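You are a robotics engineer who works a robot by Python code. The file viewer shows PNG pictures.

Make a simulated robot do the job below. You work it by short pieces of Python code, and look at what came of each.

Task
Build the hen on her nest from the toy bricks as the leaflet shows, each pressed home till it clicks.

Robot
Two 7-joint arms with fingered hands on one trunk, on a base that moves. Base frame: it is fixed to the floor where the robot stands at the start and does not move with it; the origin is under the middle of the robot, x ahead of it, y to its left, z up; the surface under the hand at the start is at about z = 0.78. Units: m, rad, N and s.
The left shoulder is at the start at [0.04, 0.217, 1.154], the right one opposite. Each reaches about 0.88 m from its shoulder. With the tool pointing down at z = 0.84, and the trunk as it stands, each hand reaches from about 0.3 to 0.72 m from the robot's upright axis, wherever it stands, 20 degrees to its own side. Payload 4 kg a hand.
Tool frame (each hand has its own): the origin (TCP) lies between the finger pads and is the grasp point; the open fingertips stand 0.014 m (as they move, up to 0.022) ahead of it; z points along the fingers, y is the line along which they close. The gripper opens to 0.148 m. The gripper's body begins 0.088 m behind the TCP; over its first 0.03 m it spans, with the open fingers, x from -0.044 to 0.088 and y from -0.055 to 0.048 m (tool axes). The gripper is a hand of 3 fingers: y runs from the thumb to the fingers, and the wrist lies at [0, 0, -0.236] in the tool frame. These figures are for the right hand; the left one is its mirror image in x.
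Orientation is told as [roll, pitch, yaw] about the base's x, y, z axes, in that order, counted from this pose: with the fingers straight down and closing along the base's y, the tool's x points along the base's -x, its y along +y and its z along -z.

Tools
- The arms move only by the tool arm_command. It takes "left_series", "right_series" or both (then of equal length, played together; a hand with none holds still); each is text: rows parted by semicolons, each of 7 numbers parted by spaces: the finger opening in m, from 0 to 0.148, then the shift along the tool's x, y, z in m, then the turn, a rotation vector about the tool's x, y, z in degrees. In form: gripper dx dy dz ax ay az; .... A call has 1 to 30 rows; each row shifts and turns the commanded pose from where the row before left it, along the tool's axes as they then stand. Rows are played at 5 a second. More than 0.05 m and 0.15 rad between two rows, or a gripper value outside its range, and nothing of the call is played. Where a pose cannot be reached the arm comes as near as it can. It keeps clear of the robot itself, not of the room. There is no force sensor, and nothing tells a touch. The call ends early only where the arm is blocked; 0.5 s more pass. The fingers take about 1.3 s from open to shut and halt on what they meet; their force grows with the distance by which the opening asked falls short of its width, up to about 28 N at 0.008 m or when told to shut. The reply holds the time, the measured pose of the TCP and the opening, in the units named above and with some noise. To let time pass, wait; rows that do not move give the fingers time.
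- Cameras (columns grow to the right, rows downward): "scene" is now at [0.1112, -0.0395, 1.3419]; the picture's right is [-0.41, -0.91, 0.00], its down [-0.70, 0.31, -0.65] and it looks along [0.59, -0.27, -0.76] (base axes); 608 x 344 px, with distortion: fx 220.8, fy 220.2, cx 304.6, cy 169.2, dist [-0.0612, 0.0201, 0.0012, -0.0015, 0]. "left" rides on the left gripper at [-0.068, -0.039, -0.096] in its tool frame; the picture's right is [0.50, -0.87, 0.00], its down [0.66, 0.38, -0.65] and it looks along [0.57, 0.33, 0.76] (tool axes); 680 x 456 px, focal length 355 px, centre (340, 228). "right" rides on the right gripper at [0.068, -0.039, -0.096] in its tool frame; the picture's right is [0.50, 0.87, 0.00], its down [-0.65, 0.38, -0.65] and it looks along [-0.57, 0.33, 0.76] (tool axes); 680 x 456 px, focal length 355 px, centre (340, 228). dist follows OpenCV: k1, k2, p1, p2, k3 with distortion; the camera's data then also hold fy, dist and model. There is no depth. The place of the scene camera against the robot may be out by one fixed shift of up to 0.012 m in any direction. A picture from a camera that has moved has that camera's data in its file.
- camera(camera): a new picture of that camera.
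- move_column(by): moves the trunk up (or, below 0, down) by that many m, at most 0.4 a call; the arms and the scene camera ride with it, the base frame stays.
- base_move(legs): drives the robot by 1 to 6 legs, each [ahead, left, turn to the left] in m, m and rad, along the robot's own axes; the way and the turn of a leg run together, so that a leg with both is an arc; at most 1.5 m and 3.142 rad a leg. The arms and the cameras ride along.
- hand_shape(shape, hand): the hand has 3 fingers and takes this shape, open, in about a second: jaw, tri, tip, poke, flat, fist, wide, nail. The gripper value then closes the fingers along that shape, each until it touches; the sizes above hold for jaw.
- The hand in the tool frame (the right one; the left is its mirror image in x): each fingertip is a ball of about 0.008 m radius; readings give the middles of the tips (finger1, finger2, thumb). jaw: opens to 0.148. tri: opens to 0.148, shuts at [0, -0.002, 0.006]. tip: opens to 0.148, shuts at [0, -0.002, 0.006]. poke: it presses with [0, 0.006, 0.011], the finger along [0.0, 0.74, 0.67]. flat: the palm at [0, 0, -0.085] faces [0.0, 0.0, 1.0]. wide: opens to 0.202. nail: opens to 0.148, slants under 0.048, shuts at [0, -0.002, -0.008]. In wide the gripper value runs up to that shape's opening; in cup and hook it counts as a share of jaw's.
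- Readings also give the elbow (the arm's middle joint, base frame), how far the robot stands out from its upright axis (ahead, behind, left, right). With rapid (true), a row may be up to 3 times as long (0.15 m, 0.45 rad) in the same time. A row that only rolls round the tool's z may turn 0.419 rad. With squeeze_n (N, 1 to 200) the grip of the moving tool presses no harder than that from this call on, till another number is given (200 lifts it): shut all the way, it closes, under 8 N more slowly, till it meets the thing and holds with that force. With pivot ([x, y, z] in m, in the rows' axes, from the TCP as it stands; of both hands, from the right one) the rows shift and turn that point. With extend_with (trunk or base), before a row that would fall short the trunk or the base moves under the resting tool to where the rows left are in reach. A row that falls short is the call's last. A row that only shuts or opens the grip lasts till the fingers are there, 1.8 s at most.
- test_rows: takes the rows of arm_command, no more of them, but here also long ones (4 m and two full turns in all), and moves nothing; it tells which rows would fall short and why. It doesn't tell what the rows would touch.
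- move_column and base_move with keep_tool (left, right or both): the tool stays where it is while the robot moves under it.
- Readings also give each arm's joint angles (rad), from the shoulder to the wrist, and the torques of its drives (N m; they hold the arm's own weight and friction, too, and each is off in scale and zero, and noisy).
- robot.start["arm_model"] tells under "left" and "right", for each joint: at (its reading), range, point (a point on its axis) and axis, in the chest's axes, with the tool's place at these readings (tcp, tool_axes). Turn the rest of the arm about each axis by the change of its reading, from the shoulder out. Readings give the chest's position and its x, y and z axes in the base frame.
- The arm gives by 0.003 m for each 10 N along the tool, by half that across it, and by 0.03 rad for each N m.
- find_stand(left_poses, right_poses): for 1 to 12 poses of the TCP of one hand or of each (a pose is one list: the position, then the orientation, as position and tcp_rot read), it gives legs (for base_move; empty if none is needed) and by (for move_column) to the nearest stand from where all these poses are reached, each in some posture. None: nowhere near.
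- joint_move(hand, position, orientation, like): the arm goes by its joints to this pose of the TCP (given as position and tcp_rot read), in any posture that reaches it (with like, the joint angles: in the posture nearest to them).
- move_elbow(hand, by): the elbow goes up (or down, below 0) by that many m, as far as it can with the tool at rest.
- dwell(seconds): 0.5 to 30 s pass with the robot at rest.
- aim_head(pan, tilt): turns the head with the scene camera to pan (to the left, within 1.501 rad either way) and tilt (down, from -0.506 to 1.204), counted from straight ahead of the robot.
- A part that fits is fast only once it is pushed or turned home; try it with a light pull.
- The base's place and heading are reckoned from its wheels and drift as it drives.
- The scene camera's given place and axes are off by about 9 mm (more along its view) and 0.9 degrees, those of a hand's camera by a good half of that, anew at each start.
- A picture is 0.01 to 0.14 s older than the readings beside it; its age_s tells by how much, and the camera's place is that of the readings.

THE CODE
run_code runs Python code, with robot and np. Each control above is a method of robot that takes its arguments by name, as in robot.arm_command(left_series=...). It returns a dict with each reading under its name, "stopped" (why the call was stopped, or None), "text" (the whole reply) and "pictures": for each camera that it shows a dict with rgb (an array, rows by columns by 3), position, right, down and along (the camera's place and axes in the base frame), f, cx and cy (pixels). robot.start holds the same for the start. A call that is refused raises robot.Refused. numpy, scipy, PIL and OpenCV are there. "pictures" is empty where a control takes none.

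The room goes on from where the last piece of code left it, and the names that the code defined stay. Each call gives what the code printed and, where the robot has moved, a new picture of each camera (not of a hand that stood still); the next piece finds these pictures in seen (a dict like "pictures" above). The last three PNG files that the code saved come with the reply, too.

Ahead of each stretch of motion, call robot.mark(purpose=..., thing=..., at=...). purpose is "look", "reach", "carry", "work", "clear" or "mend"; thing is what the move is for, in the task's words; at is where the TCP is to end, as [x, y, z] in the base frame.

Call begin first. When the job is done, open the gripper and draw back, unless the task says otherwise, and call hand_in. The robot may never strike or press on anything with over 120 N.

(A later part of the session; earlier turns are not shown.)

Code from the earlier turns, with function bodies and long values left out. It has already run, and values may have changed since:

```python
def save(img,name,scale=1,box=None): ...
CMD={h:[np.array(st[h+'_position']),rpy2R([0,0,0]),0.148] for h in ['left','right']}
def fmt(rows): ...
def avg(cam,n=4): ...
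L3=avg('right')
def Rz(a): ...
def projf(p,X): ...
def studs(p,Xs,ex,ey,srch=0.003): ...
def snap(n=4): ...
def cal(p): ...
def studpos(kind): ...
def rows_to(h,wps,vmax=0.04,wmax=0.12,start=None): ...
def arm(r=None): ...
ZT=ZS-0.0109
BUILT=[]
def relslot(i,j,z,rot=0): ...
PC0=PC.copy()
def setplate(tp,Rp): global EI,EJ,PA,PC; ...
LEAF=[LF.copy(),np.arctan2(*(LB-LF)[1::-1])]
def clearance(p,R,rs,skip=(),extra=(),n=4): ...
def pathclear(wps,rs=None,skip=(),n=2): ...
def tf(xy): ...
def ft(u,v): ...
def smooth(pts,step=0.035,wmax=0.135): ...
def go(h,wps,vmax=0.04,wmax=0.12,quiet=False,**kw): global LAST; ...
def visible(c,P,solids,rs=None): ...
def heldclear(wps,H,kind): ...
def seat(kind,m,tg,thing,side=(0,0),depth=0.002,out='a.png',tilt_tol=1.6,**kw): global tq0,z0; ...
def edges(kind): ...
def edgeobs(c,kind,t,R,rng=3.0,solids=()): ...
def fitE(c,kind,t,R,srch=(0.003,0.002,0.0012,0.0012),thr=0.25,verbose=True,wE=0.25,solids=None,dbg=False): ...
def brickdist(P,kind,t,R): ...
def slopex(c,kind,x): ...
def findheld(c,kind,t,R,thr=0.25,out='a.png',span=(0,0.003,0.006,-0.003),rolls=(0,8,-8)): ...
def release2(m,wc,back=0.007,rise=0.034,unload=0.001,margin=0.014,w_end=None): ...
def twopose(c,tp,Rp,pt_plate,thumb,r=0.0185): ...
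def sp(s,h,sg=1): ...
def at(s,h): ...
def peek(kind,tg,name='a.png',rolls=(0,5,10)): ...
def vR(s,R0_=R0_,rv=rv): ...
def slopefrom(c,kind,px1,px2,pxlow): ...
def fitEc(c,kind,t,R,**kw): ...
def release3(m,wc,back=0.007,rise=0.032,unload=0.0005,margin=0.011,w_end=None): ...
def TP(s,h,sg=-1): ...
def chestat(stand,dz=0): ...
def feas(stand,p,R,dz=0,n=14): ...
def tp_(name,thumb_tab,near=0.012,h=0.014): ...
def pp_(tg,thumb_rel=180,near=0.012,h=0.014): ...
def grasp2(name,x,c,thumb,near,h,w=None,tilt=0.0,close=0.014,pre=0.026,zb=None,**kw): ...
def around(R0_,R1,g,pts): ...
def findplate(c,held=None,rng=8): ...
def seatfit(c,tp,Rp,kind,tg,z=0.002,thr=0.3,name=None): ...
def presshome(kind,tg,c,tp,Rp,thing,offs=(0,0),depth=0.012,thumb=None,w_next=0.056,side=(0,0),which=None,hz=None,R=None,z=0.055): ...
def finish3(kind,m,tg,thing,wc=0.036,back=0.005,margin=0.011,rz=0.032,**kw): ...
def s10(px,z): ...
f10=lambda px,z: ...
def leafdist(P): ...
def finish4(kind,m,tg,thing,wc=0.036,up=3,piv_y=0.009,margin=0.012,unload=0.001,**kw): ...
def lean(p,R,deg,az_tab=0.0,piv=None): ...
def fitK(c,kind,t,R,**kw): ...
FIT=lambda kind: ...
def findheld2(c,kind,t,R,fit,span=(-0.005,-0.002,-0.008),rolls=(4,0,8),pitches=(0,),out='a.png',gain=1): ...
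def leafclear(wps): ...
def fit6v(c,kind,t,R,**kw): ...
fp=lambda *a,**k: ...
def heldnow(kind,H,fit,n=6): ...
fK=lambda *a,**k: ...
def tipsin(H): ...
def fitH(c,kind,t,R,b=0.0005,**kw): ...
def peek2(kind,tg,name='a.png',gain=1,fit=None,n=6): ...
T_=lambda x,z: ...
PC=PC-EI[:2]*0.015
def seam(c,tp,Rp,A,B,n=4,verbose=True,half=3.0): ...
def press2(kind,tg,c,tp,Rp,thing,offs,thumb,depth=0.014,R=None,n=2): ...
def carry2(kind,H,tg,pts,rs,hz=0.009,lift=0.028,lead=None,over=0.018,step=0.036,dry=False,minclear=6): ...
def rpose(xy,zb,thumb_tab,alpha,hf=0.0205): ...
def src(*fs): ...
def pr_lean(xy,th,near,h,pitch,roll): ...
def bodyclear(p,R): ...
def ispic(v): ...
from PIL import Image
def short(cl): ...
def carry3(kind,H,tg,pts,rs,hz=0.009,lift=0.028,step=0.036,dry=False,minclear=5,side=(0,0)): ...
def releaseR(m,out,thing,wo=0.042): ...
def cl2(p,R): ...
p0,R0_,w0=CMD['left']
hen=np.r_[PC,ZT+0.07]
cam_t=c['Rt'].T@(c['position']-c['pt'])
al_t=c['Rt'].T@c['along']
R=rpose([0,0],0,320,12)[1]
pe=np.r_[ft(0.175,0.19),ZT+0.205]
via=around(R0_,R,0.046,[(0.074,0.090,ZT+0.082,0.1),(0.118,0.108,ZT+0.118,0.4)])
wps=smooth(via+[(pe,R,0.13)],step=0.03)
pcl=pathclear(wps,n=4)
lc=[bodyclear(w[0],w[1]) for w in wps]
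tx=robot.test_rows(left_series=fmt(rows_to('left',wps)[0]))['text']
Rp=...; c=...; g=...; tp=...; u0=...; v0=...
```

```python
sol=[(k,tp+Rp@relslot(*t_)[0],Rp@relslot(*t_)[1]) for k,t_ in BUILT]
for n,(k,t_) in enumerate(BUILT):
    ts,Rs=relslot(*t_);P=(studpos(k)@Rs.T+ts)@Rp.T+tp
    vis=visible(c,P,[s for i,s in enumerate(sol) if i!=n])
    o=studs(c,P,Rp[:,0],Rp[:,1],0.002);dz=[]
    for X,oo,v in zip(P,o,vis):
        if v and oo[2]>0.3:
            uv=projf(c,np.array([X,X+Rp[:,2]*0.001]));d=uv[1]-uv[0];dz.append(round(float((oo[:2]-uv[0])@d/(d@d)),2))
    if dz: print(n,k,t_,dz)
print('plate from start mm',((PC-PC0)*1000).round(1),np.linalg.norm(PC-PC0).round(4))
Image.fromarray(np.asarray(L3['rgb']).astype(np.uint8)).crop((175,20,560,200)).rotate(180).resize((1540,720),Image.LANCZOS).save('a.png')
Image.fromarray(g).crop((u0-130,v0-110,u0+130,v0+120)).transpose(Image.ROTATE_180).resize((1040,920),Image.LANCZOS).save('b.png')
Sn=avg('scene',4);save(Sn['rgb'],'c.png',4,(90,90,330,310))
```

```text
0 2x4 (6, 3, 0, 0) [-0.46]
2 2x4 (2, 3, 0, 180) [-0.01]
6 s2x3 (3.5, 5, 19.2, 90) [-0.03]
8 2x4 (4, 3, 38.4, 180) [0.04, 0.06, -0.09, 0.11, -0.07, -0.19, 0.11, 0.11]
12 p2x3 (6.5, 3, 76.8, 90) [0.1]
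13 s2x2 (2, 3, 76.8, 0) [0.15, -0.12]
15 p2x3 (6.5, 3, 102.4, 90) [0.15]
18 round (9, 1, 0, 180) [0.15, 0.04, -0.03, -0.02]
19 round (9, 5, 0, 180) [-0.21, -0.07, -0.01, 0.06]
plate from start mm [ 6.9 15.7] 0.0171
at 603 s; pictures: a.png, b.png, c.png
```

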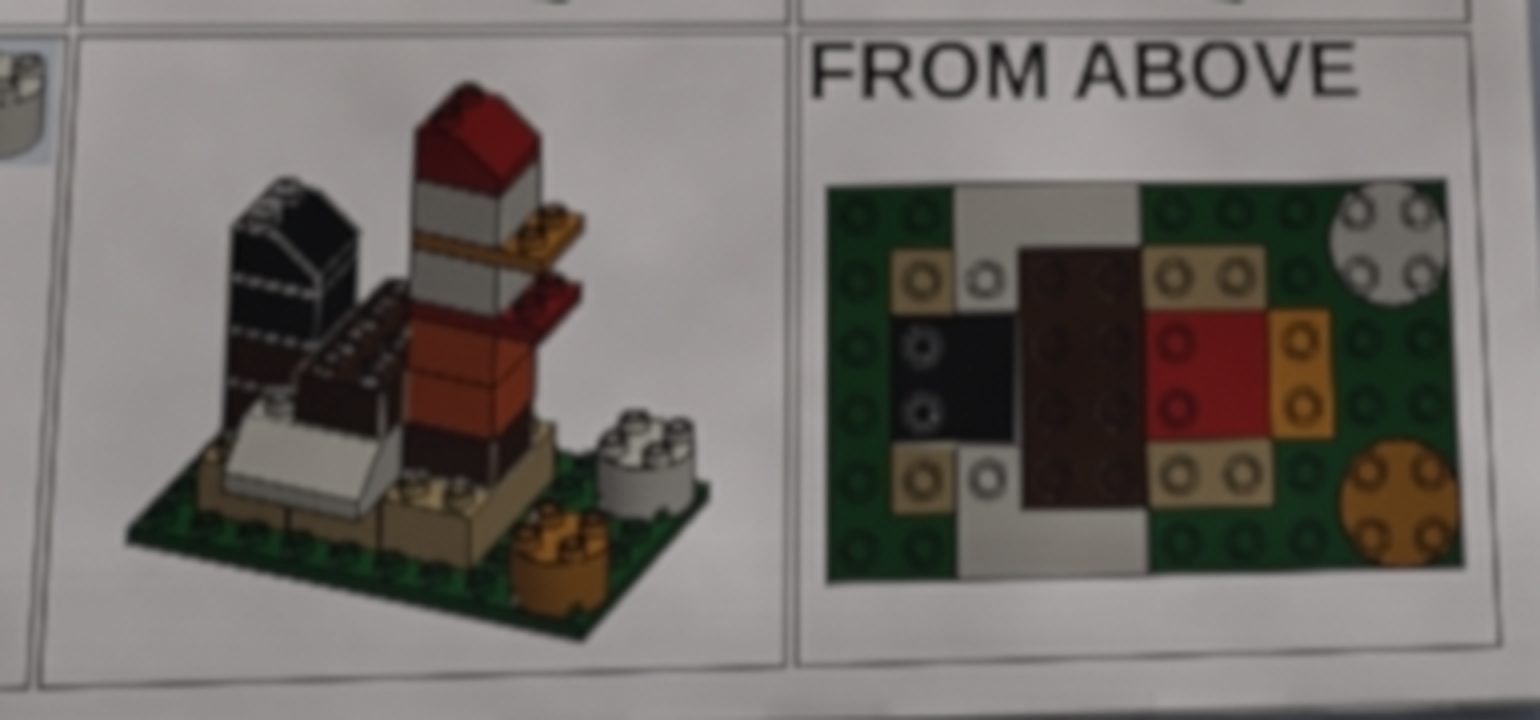

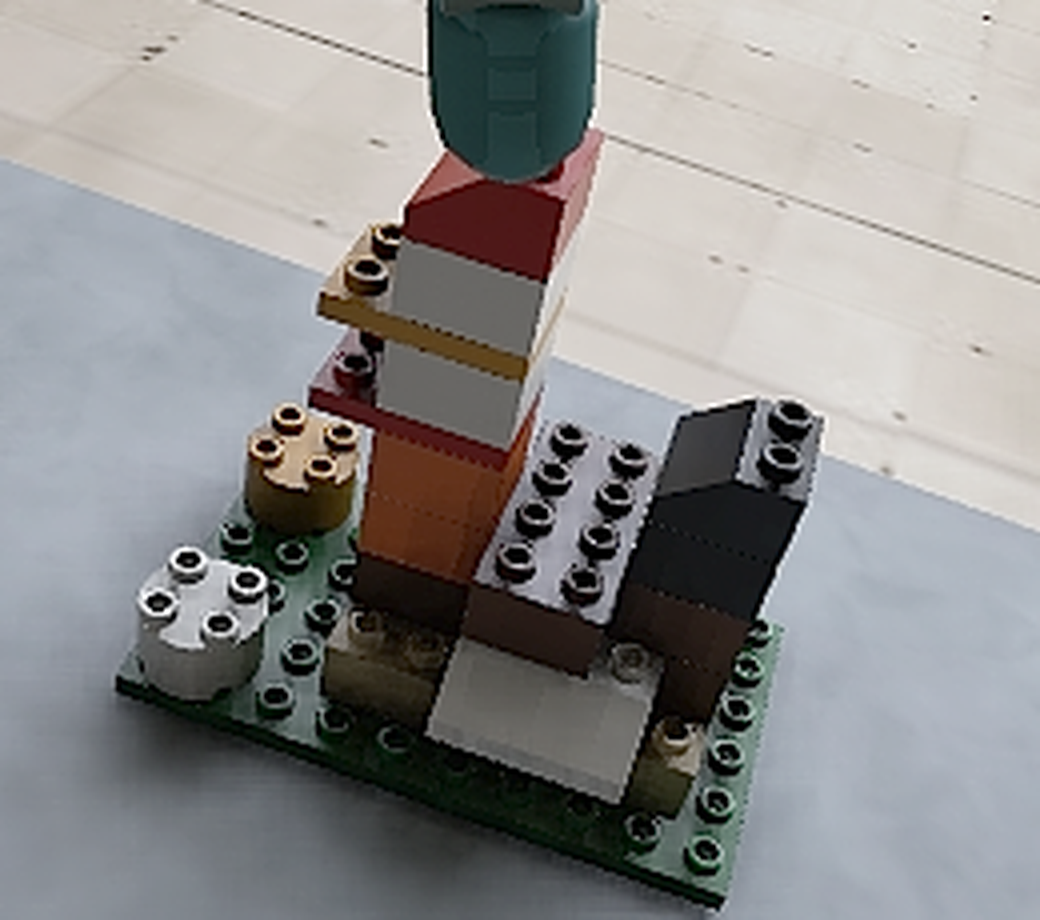

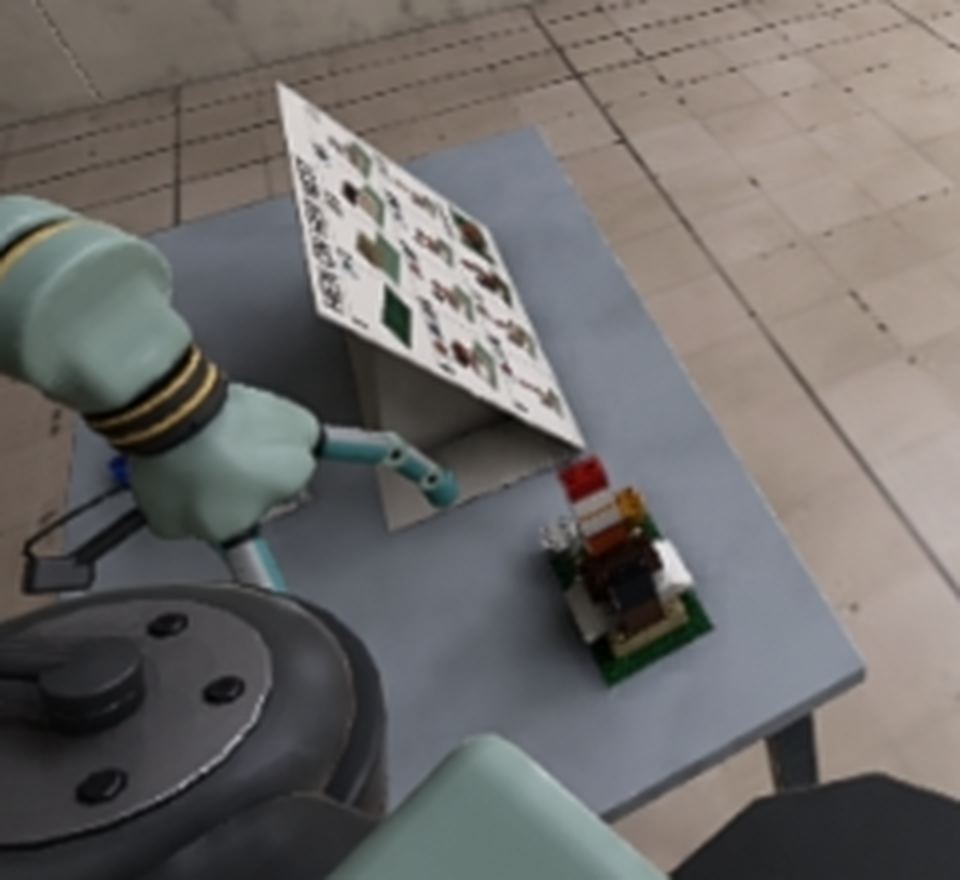

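Request:
hand_in()

```text
Handed in.
```

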